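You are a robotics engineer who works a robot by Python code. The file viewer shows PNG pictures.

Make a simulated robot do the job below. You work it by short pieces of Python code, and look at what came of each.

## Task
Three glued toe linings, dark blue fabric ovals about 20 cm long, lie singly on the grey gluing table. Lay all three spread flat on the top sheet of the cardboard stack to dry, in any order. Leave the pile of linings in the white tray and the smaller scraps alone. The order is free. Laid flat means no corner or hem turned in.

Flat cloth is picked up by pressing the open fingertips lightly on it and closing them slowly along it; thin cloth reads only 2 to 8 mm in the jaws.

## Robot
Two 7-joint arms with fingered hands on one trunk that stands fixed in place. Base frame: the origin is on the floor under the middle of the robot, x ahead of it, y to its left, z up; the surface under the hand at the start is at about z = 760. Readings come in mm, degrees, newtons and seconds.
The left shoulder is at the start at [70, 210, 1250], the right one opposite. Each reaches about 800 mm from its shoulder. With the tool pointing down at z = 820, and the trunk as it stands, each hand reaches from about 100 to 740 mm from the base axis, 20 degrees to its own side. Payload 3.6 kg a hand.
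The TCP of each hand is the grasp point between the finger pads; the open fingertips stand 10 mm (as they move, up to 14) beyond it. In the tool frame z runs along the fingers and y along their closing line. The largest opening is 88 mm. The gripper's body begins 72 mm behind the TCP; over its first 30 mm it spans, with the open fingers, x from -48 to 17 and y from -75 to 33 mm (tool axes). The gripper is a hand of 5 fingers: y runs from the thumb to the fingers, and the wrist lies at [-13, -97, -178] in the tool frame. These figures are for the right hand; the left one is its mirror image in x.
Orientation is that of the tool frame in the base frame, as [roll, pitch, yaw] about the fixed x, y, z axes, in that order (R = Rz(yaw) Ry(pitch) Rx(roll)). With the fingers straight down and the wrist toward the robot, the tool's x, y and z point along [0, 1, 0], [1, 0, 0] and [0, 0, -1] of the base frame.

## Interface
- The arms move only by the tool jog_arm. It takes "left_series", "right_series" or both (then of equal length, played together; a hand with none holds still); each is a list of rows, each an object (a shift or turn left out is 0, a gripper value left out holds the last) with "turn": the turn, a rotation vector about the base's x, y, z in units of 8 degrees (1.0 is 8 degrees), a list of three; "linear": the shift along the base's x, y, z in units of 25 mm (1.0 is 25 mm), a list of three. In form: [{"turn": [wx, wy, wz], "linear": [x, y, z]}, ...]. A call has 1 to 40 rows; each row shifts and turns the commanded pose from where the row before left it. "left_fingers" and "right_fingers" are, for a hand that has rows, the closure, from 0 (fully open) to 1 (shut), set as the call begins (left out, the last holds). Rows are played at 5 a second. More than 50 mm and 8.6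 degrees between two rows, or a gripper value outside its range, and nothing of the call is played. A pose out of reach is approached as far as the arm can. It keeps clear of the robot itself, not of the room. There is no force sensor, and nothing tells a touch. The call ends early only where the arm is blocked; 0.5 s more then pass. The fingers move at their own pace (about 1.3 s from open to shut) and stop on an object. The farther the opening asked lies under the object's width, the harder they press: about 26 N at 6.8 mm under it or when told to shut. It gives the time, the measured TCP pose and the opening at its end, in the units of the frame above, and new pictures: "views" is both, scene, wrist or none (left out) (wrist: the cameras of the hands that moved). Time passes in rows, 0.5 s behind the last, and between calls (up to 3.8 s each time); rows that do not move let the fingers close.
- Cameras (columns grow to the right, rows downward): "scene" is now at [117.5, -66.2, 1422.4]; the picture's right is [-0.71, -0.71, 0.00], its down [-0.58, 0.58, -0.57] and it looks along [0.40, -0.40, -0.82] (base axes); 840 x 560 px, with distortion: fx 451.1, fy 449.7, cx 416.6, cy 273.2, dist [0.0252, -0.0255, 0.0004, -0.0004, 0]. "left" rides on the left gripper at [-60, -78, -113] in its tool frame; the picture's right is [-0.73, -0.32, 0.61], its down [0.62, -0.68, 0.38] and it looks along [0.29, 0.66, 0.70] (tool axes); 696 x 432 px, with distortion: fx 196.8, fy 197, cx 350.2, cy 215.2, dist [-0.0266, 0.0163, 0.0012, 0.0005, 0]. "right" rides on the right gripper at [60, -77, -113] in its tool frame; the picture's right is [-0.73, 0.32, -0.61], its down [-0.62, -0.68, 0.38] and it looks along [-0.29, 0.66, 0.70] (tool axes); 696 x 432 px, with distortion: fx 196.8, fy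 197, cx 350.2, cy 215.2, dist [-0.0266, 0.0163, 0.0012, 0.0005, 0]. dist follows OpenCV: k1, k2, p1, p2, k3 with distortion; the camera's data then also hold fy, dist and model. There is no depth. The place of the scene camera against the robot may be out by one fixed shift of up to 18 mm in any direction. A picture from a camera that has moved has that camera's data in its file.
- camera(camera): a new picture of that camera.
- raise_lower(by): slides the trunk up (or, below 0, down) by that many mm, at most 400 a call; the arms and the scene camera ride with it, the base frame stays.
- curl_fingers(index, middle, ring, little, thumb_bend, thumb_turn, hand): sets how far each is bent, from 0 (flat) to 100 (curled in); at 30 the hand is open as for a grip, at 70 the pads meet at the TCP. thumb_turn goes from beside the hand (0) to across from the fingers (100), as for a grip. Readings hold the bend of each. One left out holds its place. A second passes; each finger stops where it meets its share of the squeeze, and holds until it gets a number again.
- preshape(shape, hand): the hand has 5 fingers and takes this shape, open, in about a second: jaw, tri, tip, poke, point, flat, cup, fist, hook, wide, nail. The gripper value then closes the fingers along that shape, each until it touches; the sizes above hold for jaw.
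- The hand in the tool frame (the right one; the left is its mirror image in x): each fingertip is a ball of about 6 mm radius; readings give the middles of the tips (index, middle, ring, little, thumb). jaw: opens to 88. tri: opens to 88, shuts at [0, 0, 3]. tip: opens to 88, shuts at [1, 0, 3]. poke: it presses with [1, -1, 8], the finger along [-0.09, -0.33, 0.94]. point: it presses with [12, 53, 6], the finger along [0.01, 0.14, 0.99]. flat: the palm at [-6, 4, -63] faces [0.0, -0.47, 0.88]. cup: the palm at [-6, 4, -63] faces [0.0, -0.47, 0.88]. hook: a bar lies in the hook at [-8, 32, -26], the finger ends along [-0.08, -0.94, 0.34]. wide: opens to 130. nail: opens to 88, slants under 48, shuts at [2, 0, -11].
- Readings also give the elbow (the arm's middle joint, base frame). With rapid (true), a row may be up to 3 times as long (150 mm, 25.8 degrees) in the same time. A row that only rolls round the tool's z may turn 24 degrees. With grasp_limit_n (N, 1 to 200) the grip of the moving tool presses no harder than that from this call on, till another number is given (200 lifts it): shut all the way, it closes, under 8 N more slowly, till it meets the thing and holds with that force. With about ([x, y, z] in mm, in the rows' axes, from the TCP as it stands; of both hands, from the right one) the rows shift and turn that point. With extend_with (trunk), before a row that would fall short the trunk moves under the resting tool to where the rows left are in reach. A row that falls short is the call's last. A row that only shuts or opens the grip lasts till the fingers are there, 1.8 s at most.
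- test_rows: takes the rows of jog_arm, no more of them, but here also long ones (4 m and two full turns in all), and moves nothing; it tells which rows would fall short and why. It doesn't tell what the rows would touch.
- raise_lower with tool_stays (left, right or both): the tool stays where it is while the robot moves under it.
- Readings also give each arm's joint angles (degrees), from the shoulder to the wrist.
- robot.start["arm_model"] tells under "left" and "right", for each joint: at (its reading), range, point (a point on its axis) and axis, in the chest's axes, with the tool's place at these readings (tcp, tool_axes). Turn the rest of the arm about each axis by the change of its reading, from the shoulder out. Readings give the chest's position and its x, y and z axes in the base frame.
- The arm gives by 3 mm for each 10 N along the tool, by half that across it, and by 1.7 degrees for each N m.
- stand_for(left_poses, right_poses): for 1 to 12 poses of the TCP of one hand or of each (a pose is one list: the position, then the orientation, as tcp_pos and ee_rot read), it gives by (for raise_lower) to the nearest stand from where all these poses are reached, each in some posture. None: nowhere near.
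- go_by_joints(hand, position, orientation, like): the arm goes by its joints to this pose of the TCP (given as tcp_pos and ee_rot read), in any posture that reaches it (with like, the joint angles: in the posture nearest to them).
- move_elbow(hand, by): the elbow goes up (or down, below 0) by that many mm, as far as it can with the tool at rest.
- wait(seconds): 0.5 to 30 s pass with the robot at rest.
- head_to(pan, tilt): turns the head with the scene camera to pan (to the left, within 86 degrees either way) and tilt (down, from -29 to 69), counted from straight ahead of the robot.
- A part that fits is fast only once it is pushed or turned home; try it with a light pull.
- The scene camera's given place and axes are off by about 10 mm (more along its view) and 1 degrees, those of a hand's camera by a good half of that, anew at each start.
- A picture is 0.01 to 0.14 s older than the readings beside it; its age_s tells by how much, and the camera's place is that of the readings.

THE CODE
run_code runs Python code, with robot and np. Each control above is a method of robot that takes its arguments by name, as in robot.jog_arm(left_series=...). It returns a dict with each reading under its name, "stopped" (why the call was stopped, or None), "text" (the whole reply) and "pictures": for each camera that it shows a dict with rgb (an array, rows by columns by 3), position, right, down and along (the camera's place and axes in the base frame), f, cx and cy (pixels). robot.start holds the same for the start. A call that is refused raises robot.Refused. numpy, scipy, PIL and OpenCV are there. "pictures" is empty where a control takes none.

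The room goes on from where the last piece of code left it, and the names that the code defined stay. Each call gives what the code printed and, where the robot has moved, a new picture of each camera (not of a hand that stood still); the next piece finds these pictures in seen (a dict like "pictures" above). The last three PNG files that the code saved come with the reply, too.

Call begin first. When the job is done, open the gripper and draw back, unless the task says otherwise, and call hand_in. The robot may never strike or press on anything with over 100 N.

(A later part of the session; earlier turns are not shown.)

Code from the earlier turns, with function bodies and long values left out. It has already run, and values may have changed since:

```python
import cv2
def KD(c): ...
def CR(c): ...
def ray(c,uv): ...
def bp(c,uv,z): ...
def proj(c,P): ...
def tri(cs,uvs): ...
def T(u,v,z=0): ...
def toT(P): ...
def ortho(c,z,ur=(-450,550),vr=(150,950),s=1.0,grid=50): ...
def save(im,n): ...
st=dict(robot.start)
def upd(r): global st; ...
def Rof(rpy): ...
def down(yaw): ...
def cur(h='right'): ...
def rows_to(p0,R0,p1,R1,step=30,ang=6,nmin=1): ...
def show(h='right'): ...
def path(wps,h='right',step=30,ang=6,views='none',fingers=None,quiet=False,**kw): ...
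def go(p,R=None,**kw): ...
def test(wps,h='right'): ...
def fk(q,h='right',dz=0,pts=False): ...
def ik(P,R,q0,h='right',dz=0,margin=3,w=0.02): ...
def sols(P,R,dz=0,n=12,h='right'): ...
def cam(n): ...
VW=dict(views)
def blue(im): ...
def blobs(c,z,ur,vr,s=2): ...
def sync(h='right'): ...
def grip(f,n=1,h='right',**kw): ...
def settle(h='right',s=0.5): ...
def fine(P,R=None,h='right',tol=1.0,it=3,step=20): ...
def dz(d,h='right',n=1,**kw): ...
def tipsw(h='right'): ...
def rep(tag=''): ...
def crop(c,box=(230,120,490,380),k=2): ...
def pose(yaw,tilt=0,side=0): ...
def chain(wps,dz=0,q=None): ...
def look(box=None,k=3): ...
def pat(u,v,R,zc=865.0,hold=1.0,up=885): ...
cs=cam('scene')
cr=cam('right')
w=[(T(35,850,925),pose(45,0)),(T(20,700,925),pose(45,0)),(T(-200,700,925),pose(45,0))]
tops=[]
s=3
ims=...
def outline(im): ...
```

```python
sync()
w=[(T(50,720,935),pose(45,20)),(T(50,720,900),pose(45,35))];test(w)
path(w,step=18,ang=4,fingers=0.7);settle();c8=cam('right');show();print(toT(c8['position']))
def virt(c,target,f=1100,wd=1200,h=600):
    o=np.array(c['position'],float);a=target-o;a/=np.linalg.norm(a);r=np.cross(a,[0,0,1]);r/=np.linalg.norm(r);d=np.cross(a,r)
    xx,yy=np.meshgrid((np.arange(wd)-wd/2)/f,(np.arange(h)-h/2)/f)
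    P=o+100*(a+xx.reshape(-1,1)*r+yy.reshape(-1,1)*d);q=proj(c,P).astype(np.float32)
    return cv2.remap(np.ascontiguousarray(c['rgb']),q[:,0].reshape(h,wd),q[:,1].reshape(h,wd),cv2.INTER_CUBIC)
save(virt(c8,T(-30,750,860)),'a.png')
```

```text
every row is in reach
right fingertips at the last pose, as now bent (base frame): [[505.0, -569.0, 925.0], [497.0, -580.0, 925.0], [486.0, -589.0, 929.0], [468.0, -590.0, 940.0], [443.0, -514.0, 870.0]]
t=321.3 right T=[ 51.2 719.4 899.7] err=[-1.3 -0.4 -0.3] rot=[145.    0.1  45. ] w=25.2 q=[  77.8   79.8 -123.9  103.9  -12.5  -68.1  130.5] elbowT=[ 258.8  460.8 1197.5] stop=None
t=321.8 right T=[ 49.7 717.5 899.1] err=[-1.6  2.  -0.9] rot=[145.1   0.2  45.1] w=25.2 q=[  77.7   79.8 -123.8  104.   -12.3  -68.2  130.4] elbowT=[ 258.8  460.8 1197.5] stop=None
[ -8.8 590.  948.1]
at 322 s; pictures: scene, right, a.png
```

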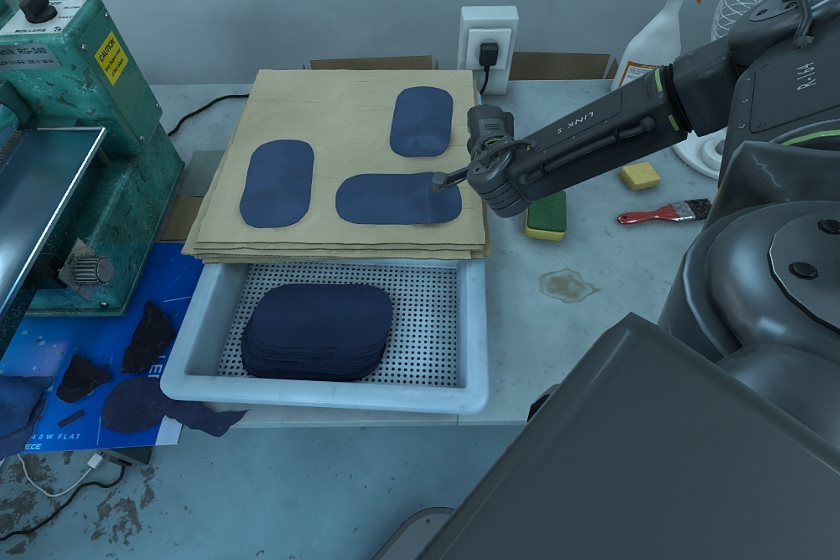

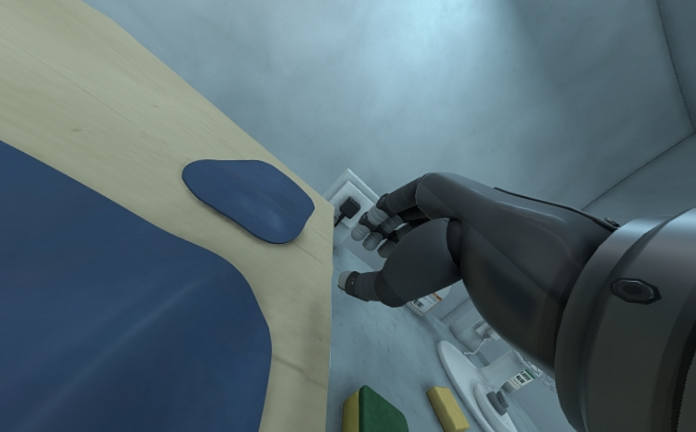

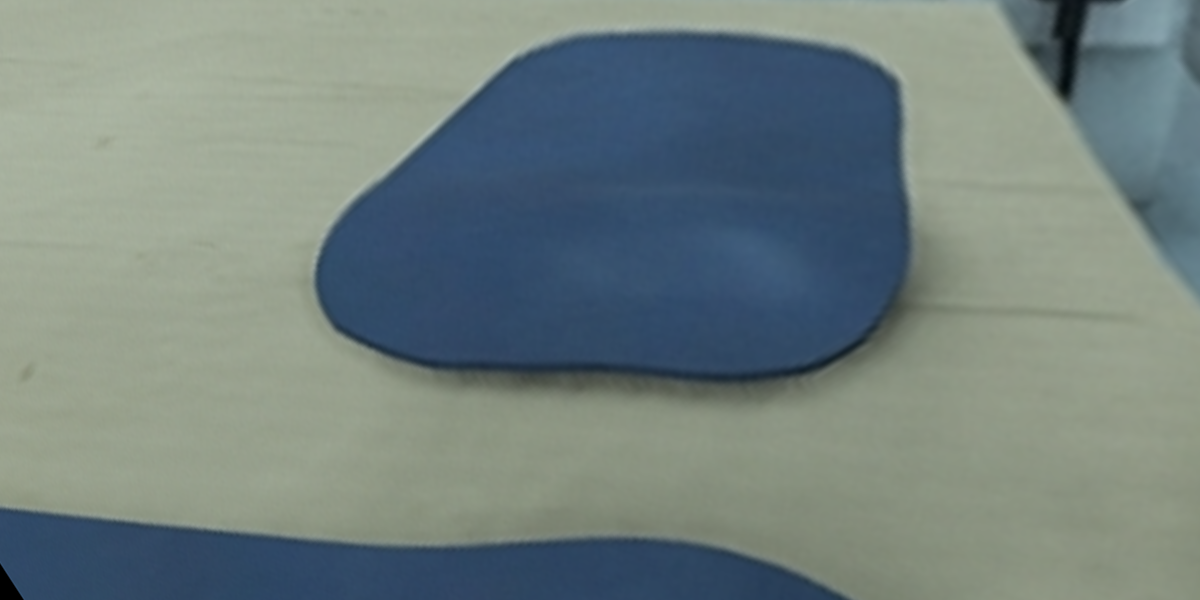

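```python
sync()
w=[(T(60,715,960),pose(45,20)),(T(110,660,1020),pose(55,0))];test(w)
path(w[:1],step=15,ang=4);path(w[1:],step=18,ang=4,fingers=0.0)
r=upd(robot.raise_lower(by=160));sync();sync('left')
w=[(T(190,540,1150),pose(65,0))];test(w);path(w,step=20,ang=4)
upd(robot.wait(seconds=2));show();show('left')
```

```text
every row is in reach
right fingertips at the last pose, as now bent (base frame): [[408.0, -552.0, 1018.0], [400.0, -563.0, 1018.0], [392.0, -575.0, 1021.0], [386.0, -587.0, 1031.0], [373.0, -534.0, 1018.0]]
t=324.1 right T=[ 60.6 714.7 961. ] err=[-0.7 -0.2  1. ] rot=[159.9  -0.1  44.8] w=25.2 q=[  88.2   91.7 -113.7  111.1   15.4  -58.4   99.7] elbowT=[ 306.5  427.5 1217.2] stop=None
t=325.8 right T=[ 110.7  662.5 1019.2] err=[ 1.3 -2.2 -0.8] rot=[180.   -0.4  55. ] w=80.1 q=[ 93.3 107.  -98.1 114.8  58.8 -59.9  51.8] elbowT=[ 356.6  366.2 1222. ] stop=None
every row is in reach
right fingertips at the last pose, as now bent (base frame): [[295.0, -533.0, 1148.0], [289.0, -545.0, 1146.0], [283.0, -558.0, 1150.0], [276.0, -569.0, 1166.0], [202.0, -495.0, 1149.0]]
t=330.9 right T=[ 188.7  538.4 1148.2] err=[-0.2  2.1 -1.8] rot=[-179.9   -0.1   65. ] w=80.1 q=[  87.5  135.9 -101.6  133.    63.4  -45.8   31.7] elbowT=[ 404.7  218.1 1387. ] stop=None
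t=333.0 right T=[ 188.8  538.7 1148.3] err=[-0.1  1.8 -1.7] rot=[-179.8   -0.1   65. ] w=80.1 q=[  87.4  135.9 -101.6  133.    63.5  -45.9   31.7] elbowT=[ 404.7  218.1 1387. ] stop=None
t=333.0 left T=[-470.9  326.1 1385.5] err=[0.  0.7 0.3] rot=[-180.     0.1   34.8] w=87.9 q=[108.2  38.5 -84.3  84.4 107.2 -71.2  -6.4] elbowT=[-488.8  -46.2 1467. ] stop=None
at 333 s; pictures: scene, right, left
```

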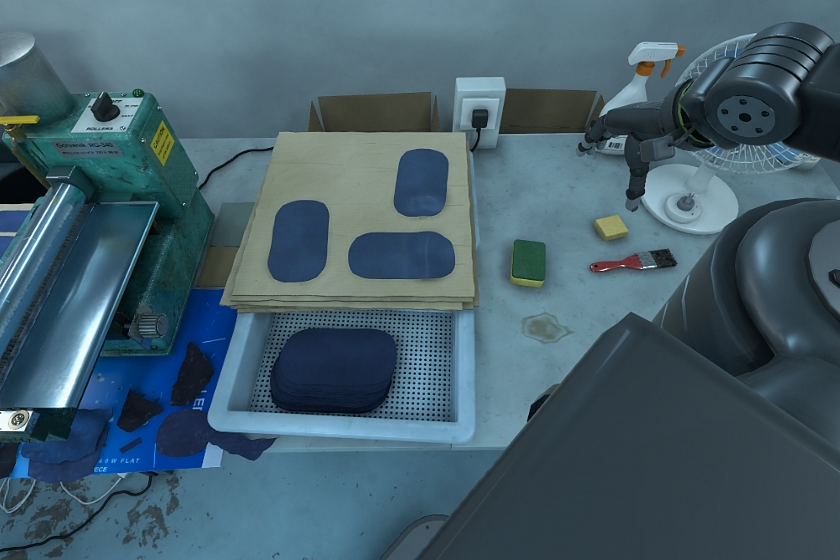

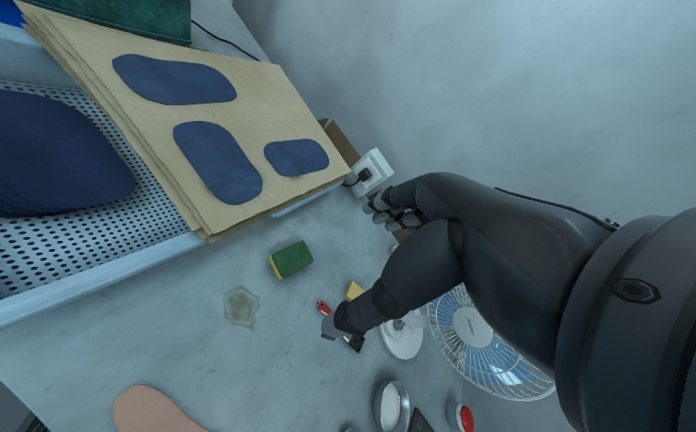

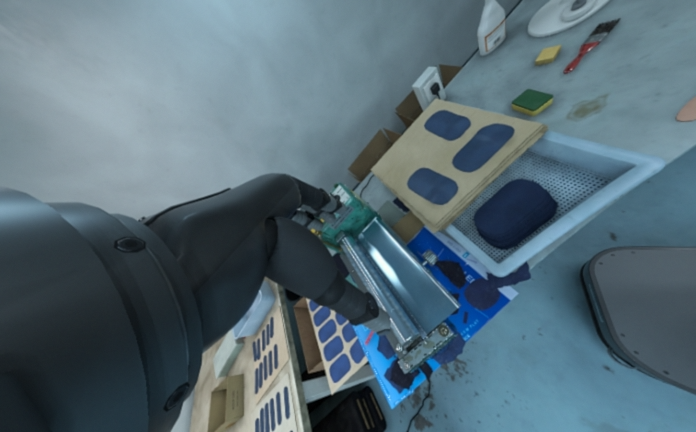

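Request:
hand_in()

```text
Handed in.
```

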